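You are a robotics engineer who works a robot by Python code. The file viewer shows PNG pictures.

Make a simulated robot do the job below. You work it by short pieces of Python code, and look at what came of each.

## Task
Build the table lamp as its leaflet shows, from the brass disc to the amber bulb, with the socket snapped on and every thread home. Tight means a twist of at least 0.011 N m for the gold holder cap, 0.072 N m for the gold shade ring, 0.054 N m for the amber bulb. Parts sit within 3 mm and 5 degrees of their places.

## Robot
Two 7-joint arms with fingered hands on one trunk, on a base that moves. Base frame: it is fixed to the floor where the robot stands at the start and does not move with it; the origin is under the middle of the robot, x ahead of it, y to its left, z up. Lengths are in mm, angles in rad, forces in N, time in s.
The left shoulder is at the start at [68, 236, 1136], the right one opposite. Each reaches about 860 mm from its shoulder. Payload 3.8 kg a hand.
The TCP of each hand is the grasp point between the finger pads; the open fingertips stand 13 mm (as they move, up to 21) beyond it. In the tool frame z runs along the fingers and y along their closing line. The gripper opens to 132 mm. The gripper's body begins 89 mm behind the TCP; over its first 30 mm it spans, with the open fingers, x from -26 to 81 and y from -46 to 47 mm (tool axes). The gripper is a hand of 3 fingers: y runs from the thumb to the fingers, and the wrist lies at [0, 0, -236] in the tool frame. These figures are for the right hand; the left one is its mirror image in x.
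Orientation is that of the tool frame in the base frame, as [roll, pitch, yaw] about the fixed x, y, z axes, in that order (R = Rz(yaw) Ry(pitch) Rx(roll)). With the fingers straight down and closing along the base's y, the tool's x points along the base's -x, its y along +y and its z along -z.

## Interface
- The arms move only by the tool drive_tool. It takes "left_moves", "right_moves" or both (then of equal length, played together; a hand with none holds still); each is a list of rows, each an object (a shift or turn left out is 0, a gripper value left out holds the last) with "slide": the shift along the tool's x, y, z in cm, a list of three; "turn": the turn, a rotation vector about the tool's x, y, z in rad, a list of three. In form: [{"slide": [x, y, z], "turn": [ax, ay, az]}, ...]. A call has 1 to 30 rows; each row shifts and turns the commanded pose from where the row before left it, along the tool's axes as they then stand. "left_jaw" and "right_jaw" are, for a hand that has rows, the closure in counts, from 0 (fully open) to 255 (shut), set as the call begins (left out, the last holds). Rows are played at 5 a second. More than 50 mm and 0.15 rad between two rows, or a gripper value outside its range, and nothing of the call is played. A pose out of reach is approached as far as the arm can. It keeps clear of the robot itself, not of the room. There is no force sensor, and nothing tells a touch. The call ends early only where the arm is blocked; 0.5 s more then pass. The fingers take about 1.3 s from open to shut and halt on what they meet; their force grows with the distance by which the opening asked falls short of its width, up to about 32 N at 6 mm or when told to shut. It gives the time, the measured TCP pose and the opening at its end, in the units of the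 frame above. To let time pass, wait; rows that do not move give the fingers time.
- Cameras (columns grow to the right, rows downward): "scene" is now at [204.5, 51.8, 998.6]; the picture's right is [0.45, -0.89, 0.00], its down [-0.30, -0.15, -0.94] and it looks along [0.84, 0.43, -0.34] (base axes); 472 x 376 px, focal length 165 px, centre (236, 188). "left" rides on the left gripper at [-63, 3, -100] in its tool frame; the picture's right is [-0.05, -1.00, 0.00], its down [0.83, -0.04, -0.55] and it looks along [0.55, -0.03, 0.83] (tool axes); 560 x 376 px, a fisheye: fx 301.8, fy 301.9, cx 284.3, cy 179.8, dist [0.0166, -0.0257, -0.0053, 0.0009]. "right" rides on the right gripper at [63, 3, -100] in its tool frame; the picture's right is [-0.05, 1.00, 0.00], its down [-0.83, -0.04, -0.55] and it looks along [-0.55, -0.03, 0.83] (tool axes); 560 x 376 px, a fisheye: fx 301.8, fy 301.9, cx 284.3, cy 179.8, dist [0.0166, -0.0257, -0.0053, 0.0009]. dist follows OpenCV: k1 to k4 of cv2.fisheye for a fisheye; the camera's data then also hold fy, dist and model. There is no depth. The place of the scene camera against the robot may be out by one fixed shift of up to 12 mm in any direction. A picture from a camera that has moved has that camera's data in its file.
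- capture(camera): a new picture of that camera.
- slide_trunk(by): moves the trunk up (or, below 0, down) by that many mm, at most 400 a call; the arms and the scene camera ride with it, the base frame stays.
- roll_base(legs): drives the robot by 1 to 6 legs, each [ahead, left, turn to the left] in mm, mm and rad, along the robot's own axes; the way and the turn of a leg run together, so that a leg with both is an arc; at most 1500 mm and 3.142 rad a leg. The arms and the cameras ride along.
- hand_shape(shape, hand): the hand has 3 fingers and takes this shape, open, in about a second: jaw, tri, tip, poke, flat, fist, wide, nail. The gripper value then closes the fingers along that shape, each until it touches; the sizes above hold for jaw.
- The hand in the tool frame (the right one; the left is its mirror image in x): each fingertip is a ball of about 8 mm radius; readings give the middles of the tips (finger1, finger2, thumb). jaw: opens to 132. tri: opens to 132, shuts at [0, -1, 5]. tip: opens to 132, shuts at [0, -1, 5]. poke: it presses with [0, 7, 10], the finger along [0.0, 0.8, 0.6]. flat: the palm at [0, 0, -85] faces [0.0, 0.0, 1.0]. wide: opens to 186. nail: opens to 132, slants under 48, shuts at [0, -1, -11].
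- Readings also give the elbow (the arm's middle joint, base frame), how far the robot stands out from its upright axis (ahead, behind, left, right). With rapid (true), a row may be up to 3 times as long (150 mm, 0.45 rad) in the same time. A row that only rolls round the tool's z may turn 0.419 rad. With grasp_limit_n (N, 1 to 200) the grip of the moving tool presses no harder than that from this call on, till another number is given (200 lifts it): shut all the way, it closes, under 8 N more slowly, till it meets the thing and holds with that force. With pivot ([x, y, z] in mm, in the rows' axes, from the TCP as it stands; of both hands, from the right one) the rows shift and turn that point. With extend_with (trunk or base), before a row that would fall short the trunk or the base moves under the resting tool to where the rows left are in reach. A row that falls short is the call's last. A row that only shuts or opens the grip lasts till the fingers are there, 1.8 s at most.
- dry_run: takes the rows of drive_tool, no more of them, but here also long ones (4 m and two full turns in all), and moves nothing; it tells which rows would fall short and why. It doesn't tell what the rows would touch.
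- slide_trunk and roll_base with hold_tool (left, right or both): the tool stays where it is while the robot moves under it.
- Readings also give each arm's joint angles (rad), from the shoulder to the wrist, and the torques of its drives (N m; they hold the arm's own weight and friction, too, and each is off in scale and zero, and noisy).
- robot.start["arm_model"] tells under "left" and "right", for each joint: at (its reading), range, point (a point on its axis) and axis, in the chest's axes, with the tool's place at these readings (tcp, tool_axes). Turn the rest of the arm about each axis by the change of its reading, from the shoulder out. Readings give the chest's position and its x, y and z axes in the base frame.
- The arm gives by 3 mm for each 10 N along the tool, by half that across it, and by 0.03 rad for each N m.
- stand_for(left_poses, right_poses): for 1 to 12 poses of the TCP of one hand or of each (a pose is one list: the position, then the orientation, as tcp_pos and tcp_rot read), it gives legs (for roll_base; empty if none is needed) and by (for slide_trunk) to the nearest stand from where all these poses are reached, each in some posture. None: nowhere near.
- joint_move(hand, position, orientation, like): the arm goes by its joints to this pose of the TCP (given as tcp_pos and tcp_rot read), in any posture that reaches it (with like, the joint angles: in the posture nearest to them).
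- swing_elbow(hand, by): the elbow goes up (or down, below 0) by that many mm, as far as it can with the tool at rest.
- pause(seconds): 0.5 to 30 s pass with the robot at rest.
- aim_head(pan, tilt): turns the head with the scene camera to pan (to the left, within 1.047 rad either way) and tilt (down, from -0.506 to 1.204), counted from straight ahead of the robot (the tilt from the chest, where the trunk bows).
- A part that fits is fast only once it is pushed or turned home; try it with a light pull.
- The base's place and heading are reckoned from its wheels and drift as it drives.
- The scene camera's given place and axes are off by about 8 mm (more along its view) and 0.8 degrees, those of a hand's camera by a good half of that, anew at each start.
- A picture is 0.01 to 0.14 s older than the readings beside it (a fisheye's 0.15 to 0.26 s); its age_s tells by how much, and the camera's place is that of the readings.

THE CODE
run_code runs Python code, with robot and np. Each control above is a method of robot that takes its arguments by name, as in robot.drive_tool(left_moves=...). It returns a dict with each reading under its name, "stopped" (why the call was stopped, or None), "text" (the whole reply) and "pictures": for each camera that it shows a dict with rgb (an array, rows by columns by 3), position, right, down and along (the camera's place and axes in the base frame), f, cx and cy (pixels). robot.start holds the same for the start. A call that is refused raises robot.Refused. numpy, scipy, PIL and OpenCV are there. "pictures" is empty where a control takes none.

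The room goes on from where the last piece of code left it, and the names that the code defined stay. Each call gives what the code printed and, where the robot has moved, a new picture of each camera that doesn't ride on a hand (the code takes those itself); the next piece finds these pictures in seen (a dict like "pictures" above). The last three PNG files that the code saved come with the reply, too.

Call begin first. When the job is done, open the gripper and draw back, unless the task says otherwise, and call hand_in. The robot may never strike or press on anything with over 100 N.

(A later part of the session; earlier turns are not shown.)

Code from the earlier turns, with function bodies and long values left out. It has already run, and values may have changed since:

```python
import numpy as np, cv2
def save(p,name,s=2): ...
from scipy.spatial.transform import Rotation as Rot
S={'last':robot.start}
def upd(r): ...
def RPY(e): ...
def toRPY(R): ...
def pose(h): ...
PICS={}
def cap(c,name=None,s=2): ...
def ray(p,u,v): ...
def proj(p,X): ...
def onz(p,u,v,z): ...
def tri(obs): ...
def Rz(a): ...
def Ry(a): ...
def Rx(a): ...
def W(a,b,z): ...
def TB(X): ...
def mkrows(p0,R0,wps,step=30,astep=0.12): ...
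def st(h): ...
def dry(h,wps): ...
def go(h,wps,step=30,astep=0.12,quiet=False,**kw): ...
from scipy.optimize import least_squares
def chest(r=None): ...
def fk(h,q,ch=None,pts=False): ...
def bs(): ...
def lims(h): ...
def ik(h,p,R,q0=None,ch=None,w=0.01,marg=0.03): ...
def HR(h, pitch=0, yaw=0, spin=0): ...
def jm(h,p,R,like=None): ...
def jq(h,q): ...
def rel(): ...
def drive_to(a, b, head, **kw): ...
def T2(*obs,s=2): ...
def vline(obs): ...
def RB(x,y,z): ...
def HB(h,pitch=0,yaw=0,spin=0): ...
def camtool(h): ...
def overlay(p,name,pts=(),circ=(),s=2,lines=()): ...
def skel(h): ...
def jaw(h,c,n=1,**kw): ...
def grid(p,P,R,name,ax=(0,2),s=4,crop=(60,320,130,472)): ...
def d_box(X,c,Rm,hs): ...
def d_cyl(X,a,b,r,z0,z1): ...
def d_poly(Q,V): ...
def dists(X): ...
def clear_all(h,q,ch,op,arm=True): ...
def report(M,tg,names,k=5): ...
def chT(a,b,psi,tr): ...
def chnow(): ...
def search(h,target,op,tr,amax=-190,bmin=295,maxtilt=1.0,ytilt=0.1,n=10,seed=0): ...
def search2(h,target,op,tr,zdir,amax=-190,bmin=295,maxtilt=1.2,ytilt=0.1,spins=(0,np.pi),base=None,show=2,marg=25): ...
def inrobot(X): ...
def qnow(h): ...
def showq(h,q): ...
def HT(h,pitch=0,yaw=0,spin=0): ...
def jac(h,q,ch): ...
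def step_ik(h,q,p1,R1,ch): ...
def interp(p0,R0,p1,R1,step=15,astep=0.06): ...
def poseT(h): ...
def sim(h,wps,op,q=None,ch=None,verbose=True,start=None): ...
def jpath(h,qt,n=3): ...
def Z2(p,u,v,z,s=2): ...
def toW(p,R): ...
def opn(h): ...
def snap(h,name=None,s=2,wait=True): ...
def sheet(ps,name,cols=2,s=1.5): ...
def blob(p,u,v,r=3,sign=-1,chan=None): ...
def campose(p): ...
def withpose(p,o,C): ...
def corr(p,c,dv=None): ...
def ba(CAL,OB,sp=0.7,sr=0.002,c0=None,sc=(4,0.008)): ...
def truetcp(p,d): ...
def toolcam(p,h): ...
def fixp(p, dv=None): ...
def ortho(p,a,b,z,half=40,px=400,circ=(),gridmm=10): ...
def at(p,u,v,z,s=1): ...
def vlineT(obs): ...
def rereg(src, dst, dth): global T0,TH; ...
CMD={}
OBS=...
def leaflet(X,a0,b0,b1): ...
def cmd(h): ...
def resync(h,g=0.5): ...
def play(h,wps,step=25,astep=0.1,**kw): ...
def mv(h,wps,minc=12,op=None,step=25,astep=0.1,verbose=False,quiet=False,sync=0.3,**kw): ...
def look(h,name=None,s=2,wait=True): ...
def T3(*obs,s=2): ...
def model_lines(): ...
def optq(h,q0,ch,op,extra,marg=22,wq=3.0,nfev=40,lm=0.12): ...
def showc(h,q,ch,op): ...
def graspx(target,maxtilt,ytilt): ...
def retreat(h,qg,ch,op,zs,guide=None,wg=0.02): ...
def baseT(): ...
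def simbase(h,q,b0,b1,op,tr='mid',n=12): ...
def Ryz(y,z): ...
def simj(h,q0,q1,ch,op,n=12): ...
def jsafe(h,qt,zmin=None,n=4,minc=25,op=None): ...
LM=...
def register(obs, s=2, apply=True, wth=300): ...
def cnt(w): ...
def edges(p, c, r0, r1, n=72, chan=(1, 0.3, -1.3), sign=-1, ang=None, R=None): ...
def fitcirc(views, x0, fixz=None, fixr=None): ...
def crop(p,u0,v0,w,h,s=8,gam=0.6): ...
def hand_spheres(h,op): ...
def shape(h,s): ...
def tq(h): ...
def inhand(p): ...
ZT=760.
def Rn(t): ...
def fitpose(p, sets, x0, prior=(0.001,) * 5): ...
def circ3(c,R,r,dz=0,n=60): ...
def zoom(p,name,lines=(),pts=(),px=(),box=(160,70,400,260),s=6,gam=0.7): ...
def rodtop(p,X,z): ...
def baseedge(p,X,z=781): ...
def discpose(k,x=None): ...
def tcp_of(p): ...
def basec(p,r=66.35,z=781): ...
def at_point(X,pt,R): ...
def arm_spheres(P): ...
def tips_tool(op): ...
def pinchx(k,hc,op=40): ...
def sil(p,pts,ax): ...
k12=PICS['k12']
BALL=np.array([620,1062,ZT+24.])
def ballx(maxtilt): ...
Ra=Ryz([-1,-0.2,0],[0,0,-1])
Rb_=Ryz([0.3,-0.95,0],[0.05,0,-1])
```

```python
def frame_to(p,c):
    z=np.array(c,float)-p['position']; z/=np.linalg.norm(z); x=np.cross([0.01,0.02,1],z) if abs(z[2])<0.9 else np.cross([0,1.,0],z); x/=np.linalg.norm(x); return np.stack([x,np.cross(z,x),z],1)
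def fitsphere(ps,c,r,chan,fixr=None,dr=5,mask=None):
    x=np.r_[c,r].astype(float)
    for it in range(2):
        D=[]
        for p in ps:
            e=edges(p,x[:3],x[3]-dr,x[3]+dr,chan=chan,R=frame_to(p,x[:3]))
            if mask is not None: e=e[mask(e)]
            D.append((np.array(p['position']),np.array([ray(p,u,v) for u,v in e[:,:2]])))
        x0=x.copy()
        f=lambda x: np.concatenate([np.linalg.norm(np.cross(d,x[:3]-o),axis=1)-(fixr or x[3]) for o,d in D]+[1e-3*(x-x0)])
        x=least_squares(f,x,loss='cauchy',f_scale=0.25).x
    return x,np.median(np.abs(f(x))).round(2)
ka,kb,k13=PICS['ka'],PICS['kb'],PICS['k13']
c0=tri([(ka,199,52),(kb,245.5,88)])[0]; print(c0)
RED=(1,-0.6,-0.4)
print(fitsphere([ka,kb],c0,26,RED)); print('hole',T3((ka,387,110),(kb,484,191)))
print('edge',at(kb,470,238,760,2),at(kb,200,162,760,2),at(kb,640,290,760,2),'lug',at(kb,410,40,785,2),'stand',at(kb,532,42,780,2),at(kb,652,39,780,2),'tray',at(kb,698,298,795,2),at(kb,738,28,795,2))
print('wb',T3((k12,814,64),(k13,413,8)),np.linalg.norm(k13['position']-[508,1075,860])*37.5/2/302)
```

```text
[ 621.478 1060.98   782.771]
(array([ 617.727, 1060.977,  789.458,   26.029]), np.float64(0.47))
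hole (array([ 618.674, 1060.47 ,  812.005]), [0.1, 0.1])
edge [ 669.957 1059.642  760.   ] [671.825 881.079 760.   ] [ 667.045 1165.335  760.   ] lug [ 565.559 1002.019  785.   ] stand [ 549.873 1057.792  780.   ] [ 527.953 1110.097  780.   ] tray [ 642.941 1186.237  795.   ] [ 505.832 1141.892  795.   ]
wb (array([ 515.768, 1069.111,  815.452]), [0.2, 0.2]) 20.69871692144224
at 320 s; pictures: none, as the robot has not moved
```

```python
OBS['wallB']=676.
Rg=Ryz([0.27,-0.96,0],[0.03,0,-1])
BALL=np.array([618,1061,786.])
sim('left',[([612,1061,900],Rg),([617,1061,840],Rg),([618,1061,790],Rg)],66,start=cmd('left'))
mv('left',[([612,1061,900],Rg),([617,1061,845],Rg)],step=15,minc=9,sync=0.5)
kc=look('left','kc')
print(fitsphere([ka,kb,kc],BALL,26,RED),fitsphere([kc],BALL,26,RED,fixr=26.3))
```

```text
-> [ 612. 1061.  900.] err 0.0 q [ 0.03  2.05 -1.4   0.92  0.16  1.08  1.9 ] lim 0.52 elb [ 326. 1081. 1243.] {'box-wallB': 20, 'fin-wallB': 26, 'tip-wallB': 33, 'body-wallB': 34}
 -> [ 617. 1061.  840.] err 0.0 q [ 0.06  1.91 -1.33  0.86  0.06  1.01  1.95] lim 0.65 elb [ 340. 1090. 1202.] {'box-wallB': 15, 'fin-wallB': 21, 'tip-wallB': 28, 'body-wallB': 29}
 -> [ 618. 1061.  790.] err 0.0 q [ 0.1   1.79 -1.31  0.78 -0.03  0.96  1.98] lim 0.74 elb [ 348. 1096. 1164.] {'box-wallB': 14, 'cam-wb': 17, 'fin-green': 18, 'fin-wallB': 20}
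left at [ 618.8 1062.7  846.5] err [1.8 1.7 1.5] [ 0. -2. -3.] w 66.1 q [ 0.04  1.93 -1.33  0.86  0.08  1.01  1.94] dq 0.01 {'box-wallB': 14, 'fin-wallB': 21} 
(array([ 619.293, 1060.578,  787.114,   26.566]), np.float64(0.47)) (array([ 619.029, 1060.234,  789.123,   26.   ]), np.float64(0.33))
at 323 s; pictures: scene, kc.png
```

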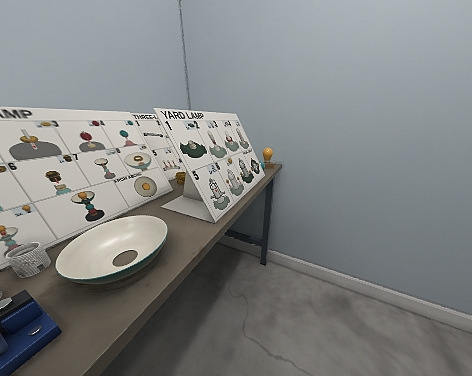

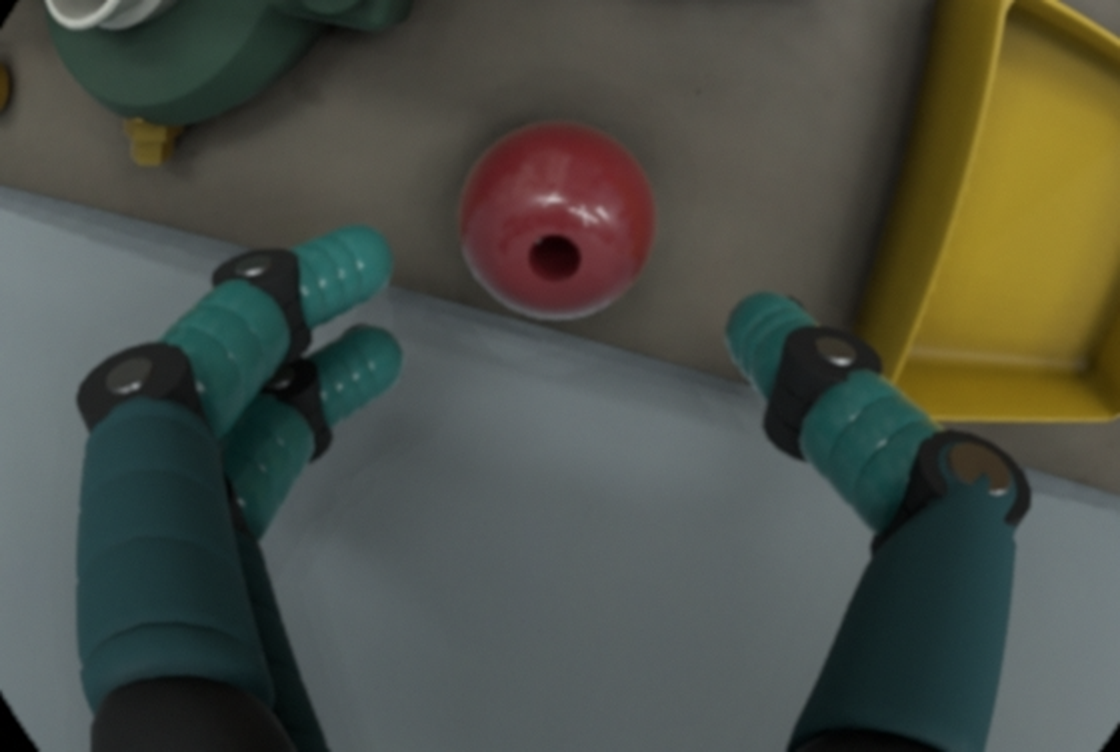

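```python
BALL=np.array([619.3,1060.5,786.5])
mv('left',[(BALL+[0,0,2.5]-Rg[:,1]*0.7,Rg)],step=8,minc=9,sync=0)
kd=look('left'); q_=inhand(kd)
def ballin(k,c=(0,0.5,2),r=26.8,chan=RED):
    q_=inhand(k); x=np.array(c,float)
    for it in range(2):
        e=edges(q_,x,r-4,r+4,chan=chan,R=frame_to(q_,x)); o=q_['position']; d=np.array([ray(q_,u,v) for u,v in e[:,:2]])
        x=least_squares(lambda x:np.linalg.norm(np.cross(d,x-o),axis=1)-r,x,loss='cauchy',f_scale=0.25).x
    return x,e
x,e=ballin(kd); print(x)
zoom(q_,'o0',lines=[circ3(x,frame_to(q_,x),26.8*1.026)],px=e[:,:2],s=5)
```

```text
left at [ 619.1 1059.2  785.8] err [-0.  -1.9 -3.2] [ 0. -2. -3.] w 66.1 q [ 0.1   1.78 -1.3   0.78 -0.04  0.96  1.99] dq 0.02 {'box-wallB': 15, 'fin-green': 15} 
[ 1.18   0.071 -0.397]
at 326 s; pictures: scene, o0.png
```

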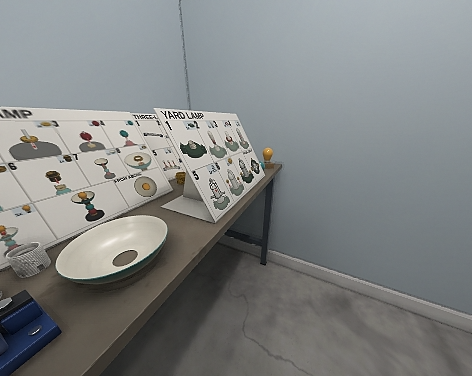

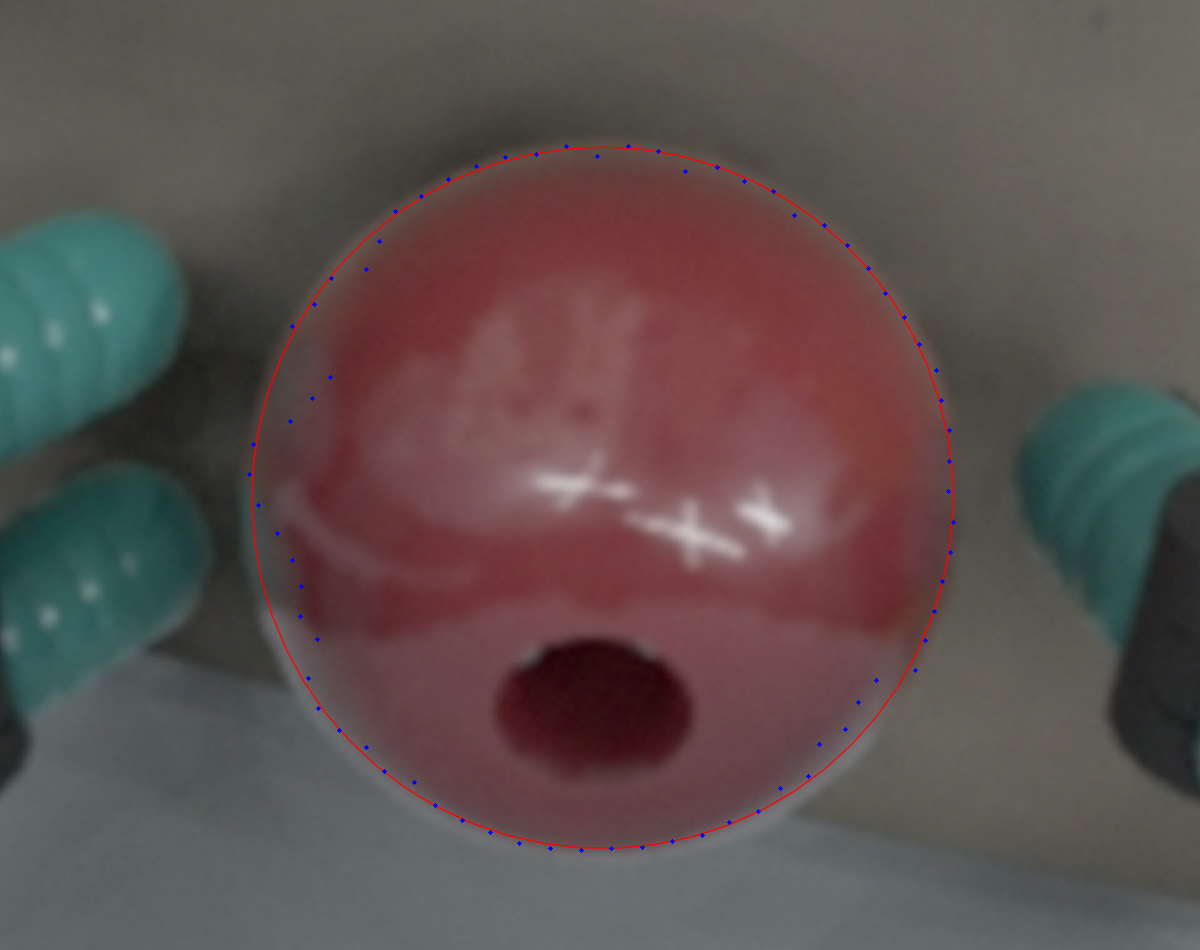

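```python
r=jaw('left',255,grasp_limit_n=12); print(r['left_grip_width'],r['left_fingertips'])
k1_=look('left')
mv('left',[([617,1061,840],Rg)],step=8,minc=9)
k2_=look('left'); print(S['last']['left_grip_width'],S['last']['left_fingertips'])
sheet([crop(k,160,70,240,200,2) for k in (kd,k1_,k2_)],'o1',3,1)
```

```text
48.5 [[-12.0, 29.6, 6.3], [11.7, 32.3, 4.6], [0.1, -35.3, 4.3]]
left at [ 616.8 1060.2  839. ] err [-0.2 -0.8 -1. ] [ 2. -2. -3.] w 47.2 q [ 0.04  1.92 -1.32  0.88  0.06  1.    1.95] dq 0.02 {'box-wallB': 17, 'fin-wallB': 24} 
47.2 [[-12.2, 29.3, 4.9], [12.3, 31.5, 5.2], [0.0, -34.1, 3.6]]
at 330 s; pictures: scene, o1.png
```

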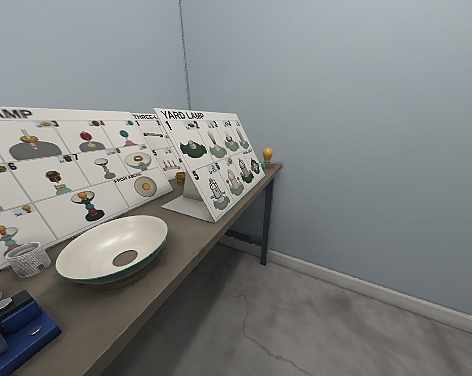

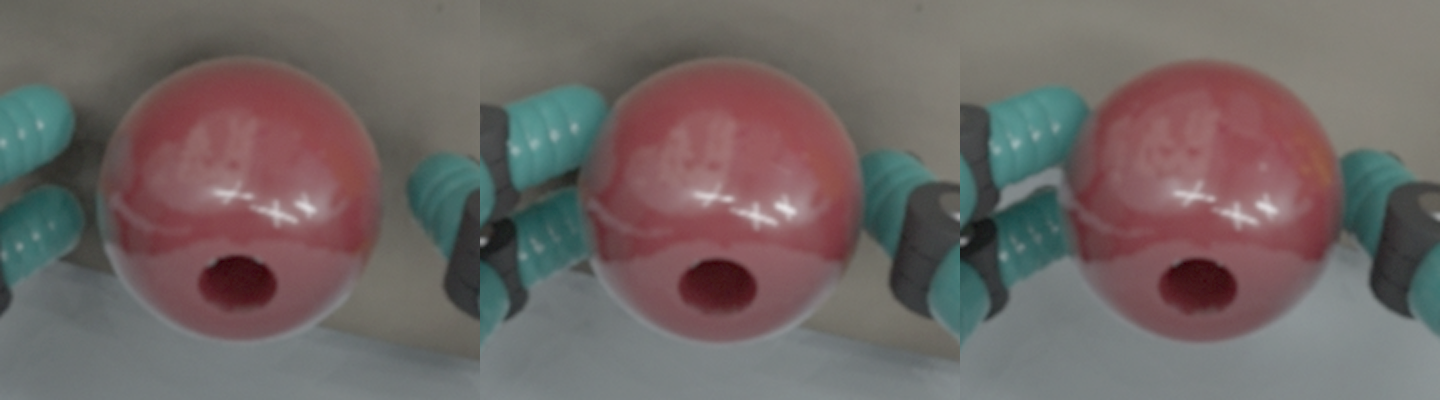

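```python
mv('left',[([605,1070,950],Rg),([560,1120,1095],Ryz([0.1,-1,0],[0.05,0,-1]))],step=20,verbose=True)
print(S['last']['left_grip_width'])
b=baseT(); drive_to(-470,b[1],-1.6); 
drive_to(-480,400,-1.6); CMD.clear(); st('left')
k=look('left','k14'); overlay(k,'k14',lines=model_lines(),pts=[LM[n] for n in ('rod','ring','cage','teal','yplate')])
```

```text
-> [ 605. 1070.  950.] err 0.0 q [ 0.    2.16 -1.48  0.97  0.28  1.15  1.83] lim 0.41 elb [ 311. 1073. 1272.] {'box-wallB': 16, 'fin-wallB': 24, 'body-wallB': 30, 'wrist-wallB': 31}
 -> [ 560. 1120. 1095.] err 0.0 q [ 0.13  2.46 -1.81  1.11  0.37  1.35  1.49] lim 0.11 elb [ 253. 1076. 1353.] {'box-wallB': 31, 'fin-wallB': 39, 'body-wallB': 45, 'wrist-wallB': 46}
left at [ 562.2 1121.7 1096.6] err [2.2 1.7 1.6] [-8.  2.  5.] w 47.1 q [ 0.14  2.46 -1.82  1.1   0.37  1.36  1.49] dq 0.01 {'box-wallB': 73, 'fin-wallB': 90} 
47.1
base tab [-470.442 1186.467] head -1.612 chest [-471.914 1165.272 1133.5  ] bow 0.333 out [280.0, 280.0, 811.0, 642.0] trunk [-430.0, 51.0] stop None
base tab [-481.724  388.208] head -1.596 chest [-481.374  369.362 1133.3  ] bow 0.333 out [280.0, 280.0, 810.0, 643.0] trunk [-430.0, 51.0] stop None
left tcp [ 683.4  194.1 1095.3] tab [ 292.783  334.618 1095.3  ] rpy [ 3.131 -0.045  0.433] w 47.4 q [ 0.14   2.456 -1.819  1.101  0.374  1.365  1.491] elb [ -14.  289. 1352.] stop None t 340.9
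at 341 s; pictures: scene, k14.png
```

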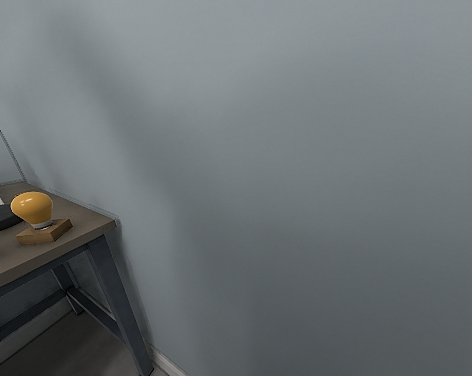

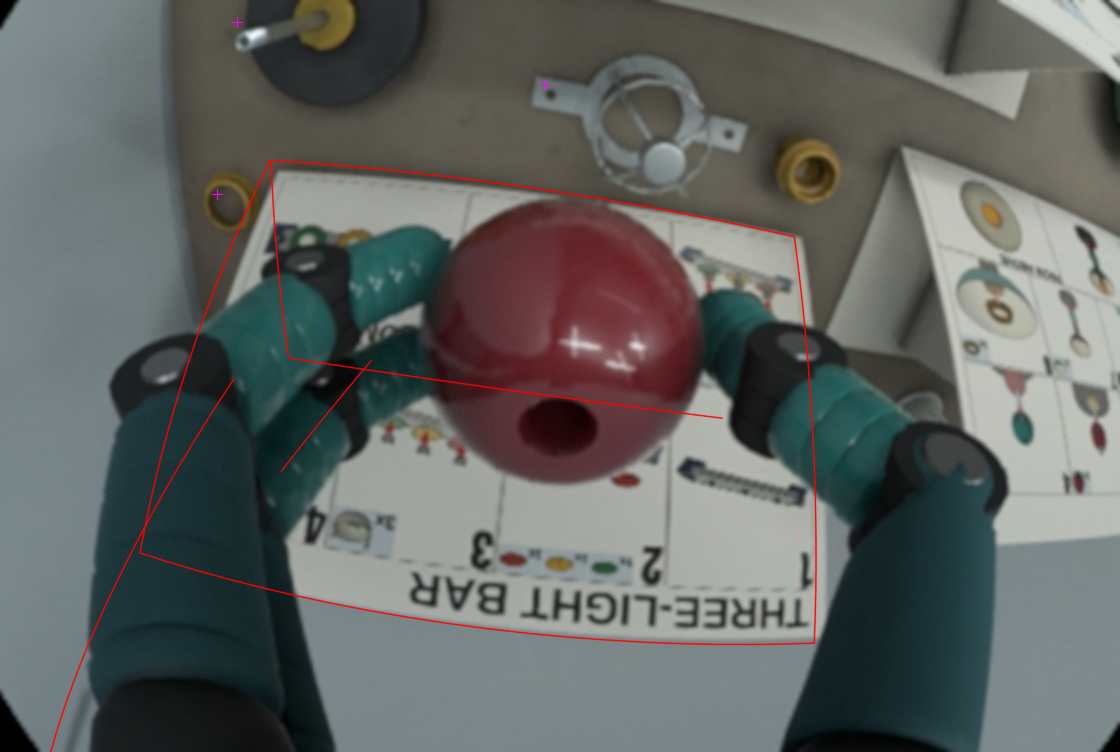

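```python
k14=PICS['k14']
LM['rod']=(259,158.3,901.5)
register([(k14,'rod',243,43),(k14,'ring',228,203),(k14,'BR',277,170),(k14,'cage',551,94)])
print(at(k14,803,239,762,2),at(k14,808,171,800,2),at(k14,727,133,760,2),at(k14,905,147,762,2),at(k14,1017,118,760,2))
bs()
q_=inhand(k14)
def silh(q_,x,r,n=90):
    from scipy.ndimage import map_coordinates, gaussian_filter1d
    R=frame_to(q_,x); rs=np.arange(r-2.5,r+2.5,0.05); out=[]
    for t in np.linspace(0,2*np.pi,n,endpoint=False):
        uv=proj(q_,np.array(x)+rs[:,None]*(R@[np.cos(t),np.sin(t),0]))
        d=sum(gaussian_filter1d(map_coordinates(q_['rgb'][...,c].astype(np.float32),[uv[:,1],uv[:,0]],order=3),5,order=1)**2 for c in range(3)); k=d.argmax()
        if 3<k<len(rs)-4: out.append([*uv[k],d[k],t])
    return np.array(out)
def ballin2(k,c,r):
    q_=inhand(k); x=np.array(c,float)
    for it in range(3):
        e=silh(q_,x,r*1.028); o=q_['position']; d=np.array([ray(q_,u,v) for u,v in e[:,:2]])
        x=least_squares(lambda x:np.linalg.norm(np.cross(d,x-o),axis=1)-r,x,loss='cauchy',f_scale=0.15).x
    return x,e
for r_ in (26.5,27,27.5,28):
    x,e=ballin2(k14,[1,0,0],r_); eh=edges(q_,x+[0,0,-26],3.5,9,chan=(1,1,1),sign=1); hc=fitcirc([(q_,eh)],[*x[:2],x[2]-26,6.3],fixz=x[2]-np.sqrt(r_**2-6.3**2)); print(r_,x,hc)
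x,e=ballin2(k14,[1,0,0],27.5)
zoom(q_,'o0',lines=[circ3(x,frame_to(q_,x),27.5*1.028)],px=np.r_[e[:,:2],eh[:,:2]],s=5)
```

```text
shift [8.883 6.694 0.015] res px [ 0.  -2.6 -1.7  1.4  0.3  0.6  0.2  0.3  0.3]
[383.245 533.226 762.   ] [317.509 501.287 800.   ] [312.552 448.172 760.   ] [285.711 595.157 762.   ] [225.033 700.584 760.   ]
base tab [-487.053  394.823] head -1.611 chest [-487.146  376.134 1133.3  ] bow 0.333 out [280.0, 280.0, 810.0, 643.0] trunk [-430.0, 51.0] stop None
26.5 [ 0.028 -0.099 -3.161] (array([ -0.214,   0.253, -28.901,   5.839]), np.float64(0.11))
27 [ 1.145 -0.122 -1.35 ] (array([  0.878,   0.239, -27.605,   5.943]), np.float64(0.1))
27.5 [ 2.274 -0.15   0.471] (array([  1.968,   0.21 , -26.297,   6.046]), np.float64(0.11))
28 [ 3.395 -0.178  2.29 ] (array([  3.071,   0.193, -24.992,   6.153]), np.float64(0.11))
at 341 s; pictures: o0.png
```

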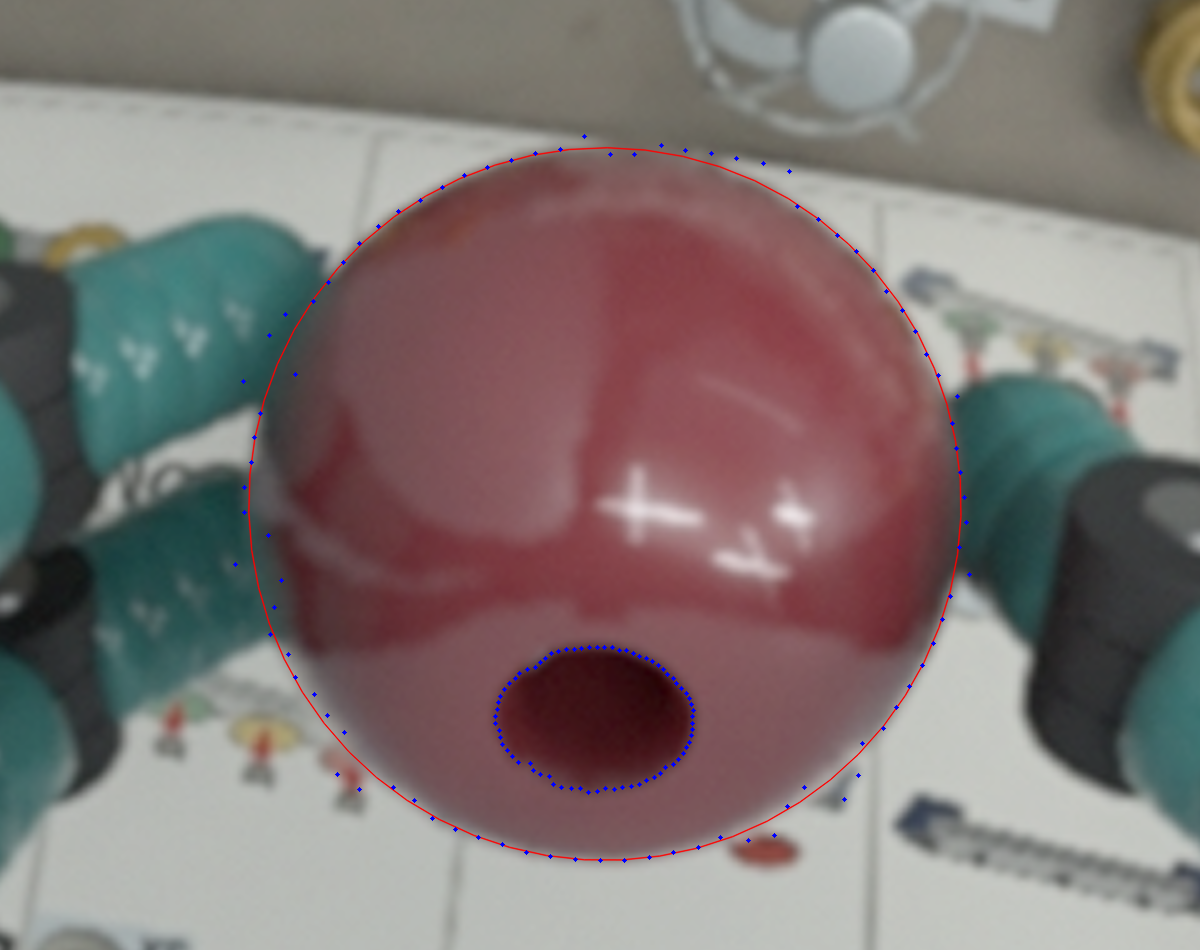

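```python
OBS['wallB']=675.; OBS['tab']=(284,592,1014); OBS['cyl']['sock']=(317,500,26,ZT,812)
def axisR(ax,y):
    # hand attitude that makes the held part's axis (tool frame, pointing down) plumb
    ax=np.array(ax,float); ax/=np.linalg.norm(ax); v=np.cross([0,0,1.],ax); s=np.linalg.norm(v)
    Rp=Rot.from_rotvec(v/max(s,1e-12)*np.arcsin(s)).as_matrix(); return Ryz(y,[0,0,-1])@Rp.T
cb=np.array([1.37,-0.13,-1.0]); hb=np.array([1.64,-0.49,25.4])
Rb2=axisR(hb-cb,[0,-1,0]); ROD=np.array([259,158.3,902.])
mv('left',[([300,200,1060],Rb2),([305,165,975],Rb2)],verbose=True,step=20)
VS=[look('left')]
for P_ in ([300,135,950],[297,180,940]):
    mv('left',[(P_,Rb2)],step=15,minc=8); VS.append(look('left'))
sheet(VS,'o1',2,1.5)
for p in VS: print(proj(p,ROD)*1.5)
```

```text
-> [ 300.  200. 1060.] err 0.0 q [-0.1   2.31 -1.31  0.83  0.25  1.45  1.73] lim 0.25 elb [   8.  257. 1307.] {'tip-yard': 101, 'fin-yard': 106, 'tip-cage': 155, 'cam-yard': 156}
 -> [305. 165. 975.] err 0.0 q [-0.27  2.21 -0.98  0.86  0.13  1.27  1.84] lim 0.35 elb [  26.  250. 1273.] {'tip-rod': 69, 'fin-rod': 79, 'fin-wallR': 99, 'fin-yard': 119}
left at [304.3 165.4 973.5] err [-0.7  0.4 -1.5] [-4. -1. -1.] w 47.0 q [-0.26  2.21 -0.98  0.87  0.12  1.26  1.84] dq 0.01 {'tip-rod': 68, 'fin-rod': 77} 
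left at [300.2 135.7 951.5] err [0.2 0.7 1.5] [-5. -2.  0.] w 47.0 q [-0.38  2.17 -0.74  0.84 -0.    1.23  1.95] dq 0.02 {'tip-rod': 47, 'fin-rod': 55} 
left at [295.3 179.  938.4] err [-1.7 -1.  -1.6] [ 0. -0.  0.] w 47.0 q [-0.24  2.21 -1.03  1.01  0.14  1.14  1.8 ] dq 0.0 {'tip-rod': 30, 'fin-rod': 39} 
[[417.813  41.044]]
[[499.65   66.295]]
[[355.485  78.379]]
at 348 s; pictures: scene, o1.png
```

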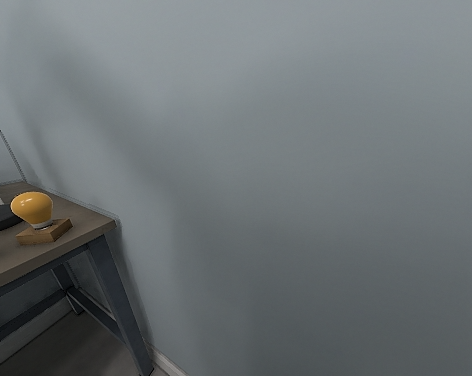

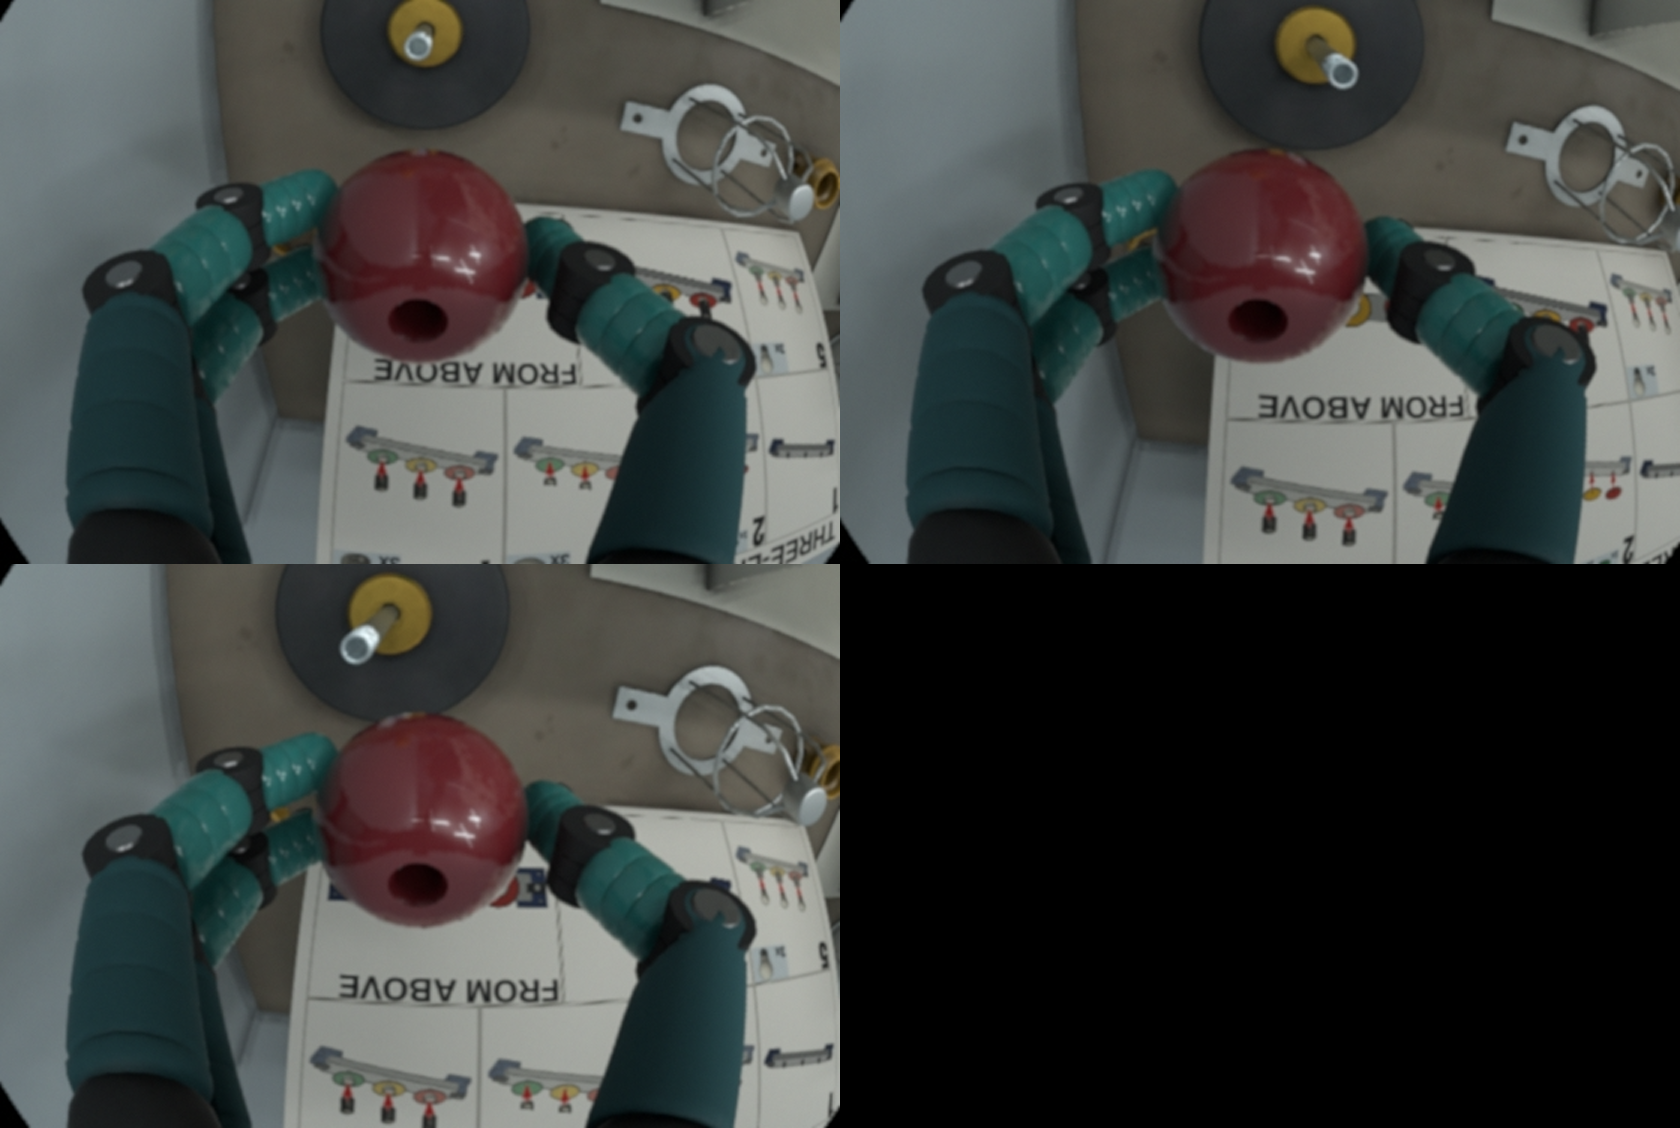

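```python
def findrod(VS,pix,z=902.5):
    global ROD
    Xs=[]
    for p,(u,v) in zip(VS,pix):
        X=at(p,u,v,z,1.5)
        for it in range(2): X=rodtop(p,X,z)[0][0][:3]
        Xs.append(X)
    ROD=np.mean(Xs,0)
    for p,X in zip(VS,Xs): print(X,basec(p))
    vr=[(p,rodtop(p,X,z)[1]) for p,X in zip(VS,Xs)]; print('rod',ROD,fitcirc(vr,[*ROD,3.2]))
findrod(VS,[(418,46),(502,73),(357,85)])
print(ballin2(VS[2],cb,27.1)[0])
mv('left',[(at_point(ROD+[20,5,14],hb,Rb2),Rb2),(at_point(ROD+[0,0,12],hb,Rb2),Rb2),(at_point(ROD+[0,0,4],hb,Rb2),Rb2)],step=6,minc=5,sync=0)
k=look('left'); P_,R_=tcp_of(k); bc=basec(k); print('hole',P_+R_@hb,'base',bc)
zoom(k,'o0',lines=[circ3(ROD,np.eye(3),3.3),circ3([*bc[0][:3]],np.eye(3),66.35)],box=(160,0,400,250),s=4)
```

```text
[260.821 158.279 902.5  ] (array([260.601, 157.86 , 781.   ,  66.35 ]), np.float64(0.19))
[261.125 159.34  902.5  ] (array([260.784, 159.256, 781.   ,  66.35 ]), np.float64(0.23))
[260.399 158.578 902.5  ] (array([260.143, 158.067, 781.   ,  66.35 ]), np.float64(0.18))
rod [260.782 158.732 902.5  ] (array([260.442, 158.577, 907.065,   3.234]), np.float64(0.12))
[ 1.297  0.006 -1.13 ]
left at [260.8 159.1 932.4] err [1.4 0.5 0.5] [2. 2. 0.] w 46.2 q [-0.23  2.32 -1.01  1.2   0.16  1.03  1.84] dq 0.01 {'tip-rod': 26, 'fin-rod': 37} 
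hole [261.126 158.128 906.94 ] base (array([259.531, 158.071, 781.   ,  66.35 ]), np.float64(0.29))
at 351 s; pictures: scene, o0.png
```

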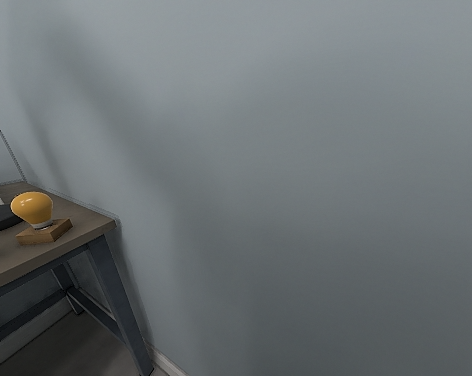

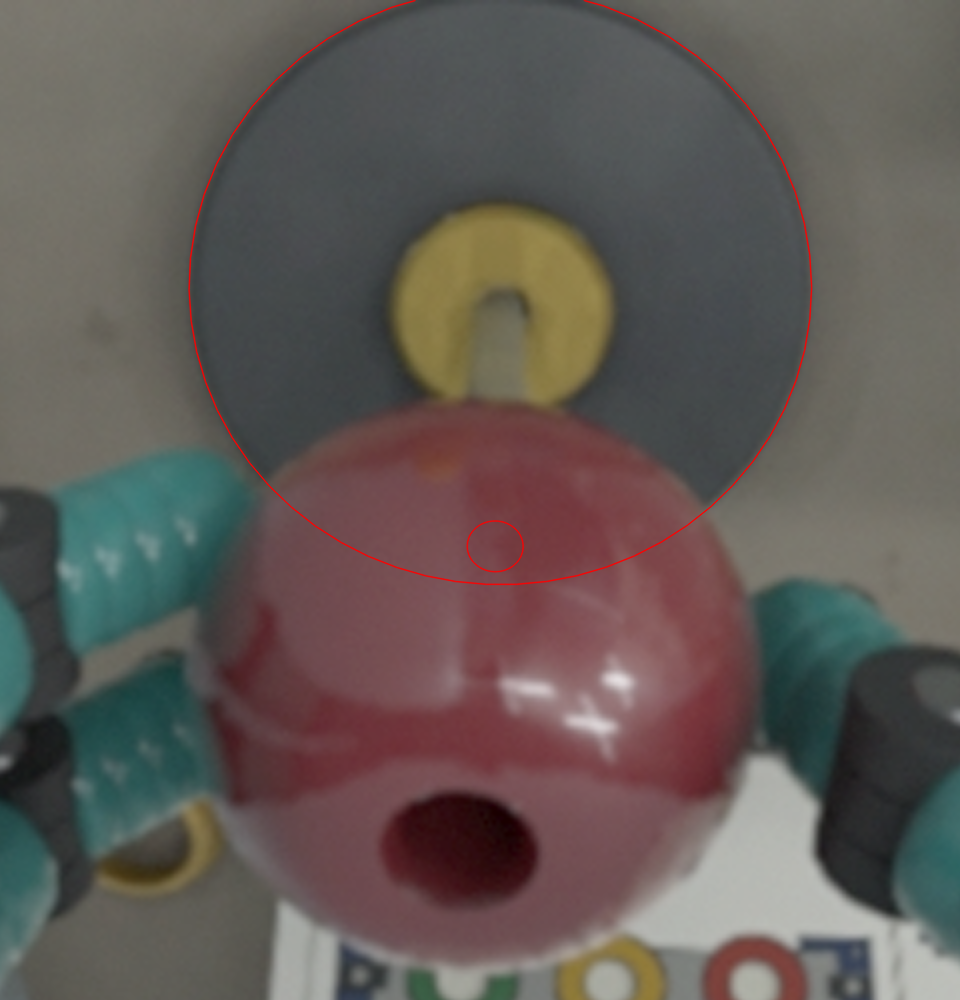

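```python
def thread_down(pt,R,off,dzs,lim=3.5,step=2.5):
    ks=[]
    for dz in dzs:
        mv('left',[(at_point(ROD+[off[0],off[1],dz],pt,R),R)],step=step,minc=-8,sync=0)
        k=look('left'); ks.append(crop(k,160,40,240,250,2)); print(tq('left'),(poseT('left')[0]-cmd('left')[0]).round(1))
        if poseT('left')[0][2]-cmd('left')[0][2]>lim: print('RESIST'); break
    sheet(ks[-4:],'o1',4,1); return k
k=thread_down(hb,Rb2,(-0.8,0),(-2,-7,-16,-35))
```

```text
left at [260.3 160.4 926.5] err [1.6 1.8 0.6] [ 2. -0.  0.] w 46.2 q [-0.23  2.32 -1.    1.22  0.16  1.01  1.84] dq 0.01 {'tip-rod': 24, 'fin-rod': 34} 
[ 3.58 13.22 -1.36 -4.91 -0.01 -0.01 -0.06] [1.6 1.7 0.8]
left at [259.  158.1 922.4] err [ 0.4 -0.5  1.5] [ 2. -0.  0.] w 46.3 q [-0.24  2.31 -0.99  1.22  0.15  1.    1.84] dq 0.01 {'tip-rod': 20, 'fin-rod': 30} 
[ 3.33 12.67 -1.18 -5.08  0.03  0.02  0.01] [ 0.4 -0.6  1. ]
left at [256.9 159.6 913.2] err [-1.7  1.   1.3] [ 2. -0. -2.] w 46.3 q [-0.25  2.3  -0.97  1.23  0.14  0.98  1.84] dq 0.0 {'tip-rod': 18, 'fin-rod': 25} 
[ 3.92 12.69 -0.86 -4.66 -0.02  0.23  0.  ] [-1.8  1.   1.2]
left at [259.  158.2 893.2] err [ 0.4 -0.4  0.3] [ 2. -0.  0.] w 46.3 q [-0.29  2.26 -0.92  1.22  0.11  0.94  1.87] dq 0.01 {'tip-rod': 18, 'fin-rod': 22} 
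[ 3.59 12.96 -0.37 -4.69  0.13 -0.06 -0.03] [ 0.4 -0.3  0.3]
at 357 s; pictures: scene, o1.png
```

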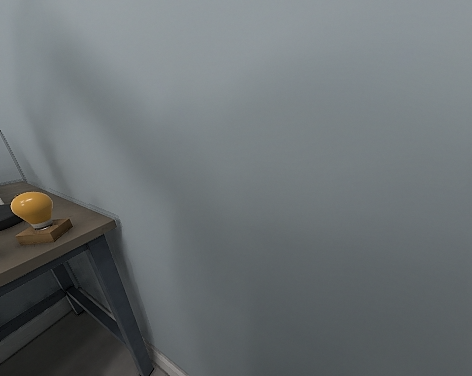

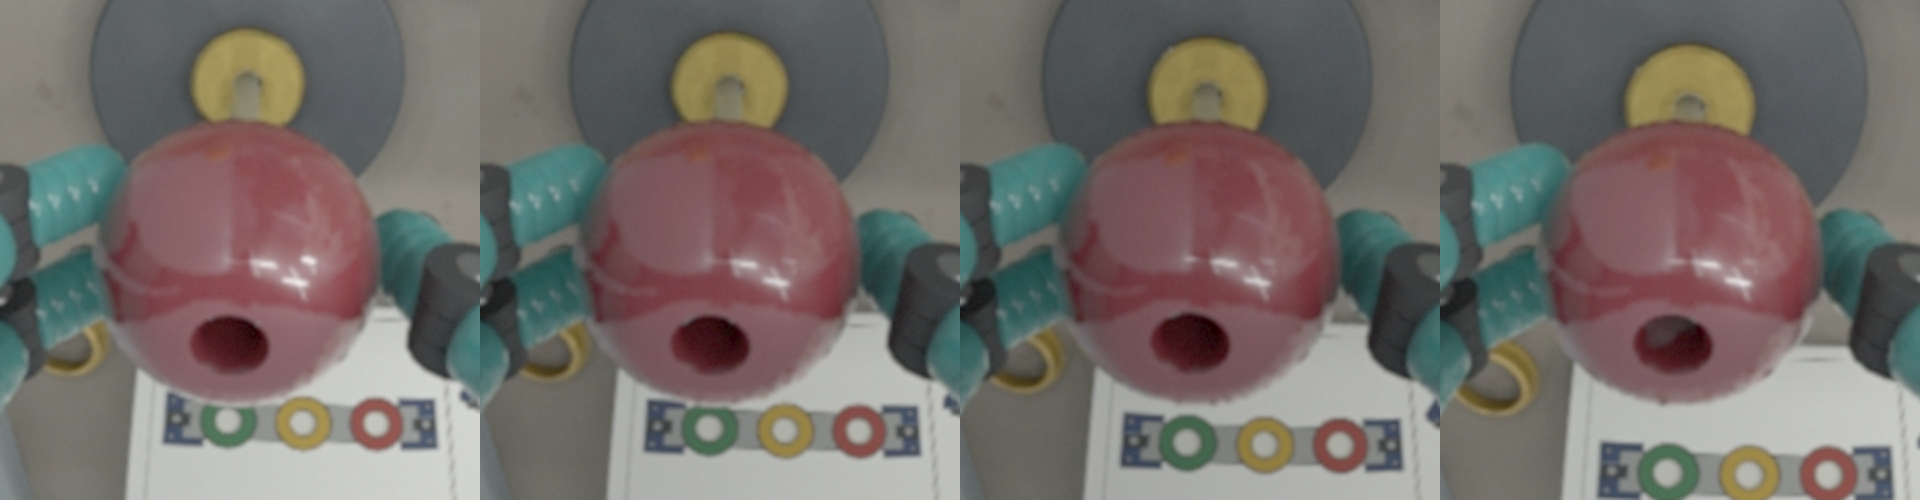

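```python
k=thread_down(hb,Rb2,(-0.8,0),(-60,-85,-101),step=4)
if poseT('left')[0][2]-cmd('left')[0][2]<3.5:
    r=jaw('left',cnt(72),grasp_limit_n=200); k1_=look('left')
    p,R=cmd('left'); mv('left',[([p[0],p[1],935],R)],step=15,minc=-5); k2_=look('left')
    sheet([k1_,k2_],'o2',2,1.5); print(fitsphere([k1_,k2_],[260,158.5,816],27,RED),basec(k2_))
```

```text
left at [258.6 159.1 868.4] err [0.  0.5 0.5] [ 2. -0.  0.] w 46.3 q [-0.33  2.21 -0.83  1.22  0.06  0.9   1.9 ] dq 0.01 {'tip-rod': 17, 'fin-rod': 21} 
[ 3.47 12.69 -0.43 -5.16  0.03  0.06  0.  ] [-0.1  0.5  0.6]
left at [258.9 158.6 842.8] err [ 0.3 -0.  -0.1] [ 2. -0. -2.] w 46.1 q [-0.39  2.14 -0.72  1.2  -0.02  0.86  1.95] dq 0.02 {'tip-rod': 17, 'fin-rod': 21} 
[ 3.37 12.61 -0.44 -4.31  0.09 -0.02 -0.03] [ 0.2  0.1 -0. ]
left at [257.4 158.6 826.6] err [-1.2 -0.  -0.3] [ 2. -0.  0.] w 46.1 q [-0.43  2.1  -0.64  1.19 -0.09  0.83  1.99] dq 0.02 {'body-rod': 11, 'tip-rod': 16} 
[ 3.06 11.89  0.72 -4.39  0.11  0.15 -0.06] [-1.1 -0.1 -0.3]
left at [258.7 158.7 936.1] err [0.1 0.1 1.1] [ 2. -0.  0.] w 72.9 q [-0.22  2.33 -1.02  1.22  0.16  1.03  1.84] dq 0.02 {'tip-rod': 39, 'fin-rod': 47} 
(array([260.736, 158.814, 821.294,  27.707]), np.float64(0.27)) (array([261.499, 159.281, 781.   ,  66.35 ]), np.float64(0.27))
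at 368 s; pictures: scene, o1.png, o2.png
```

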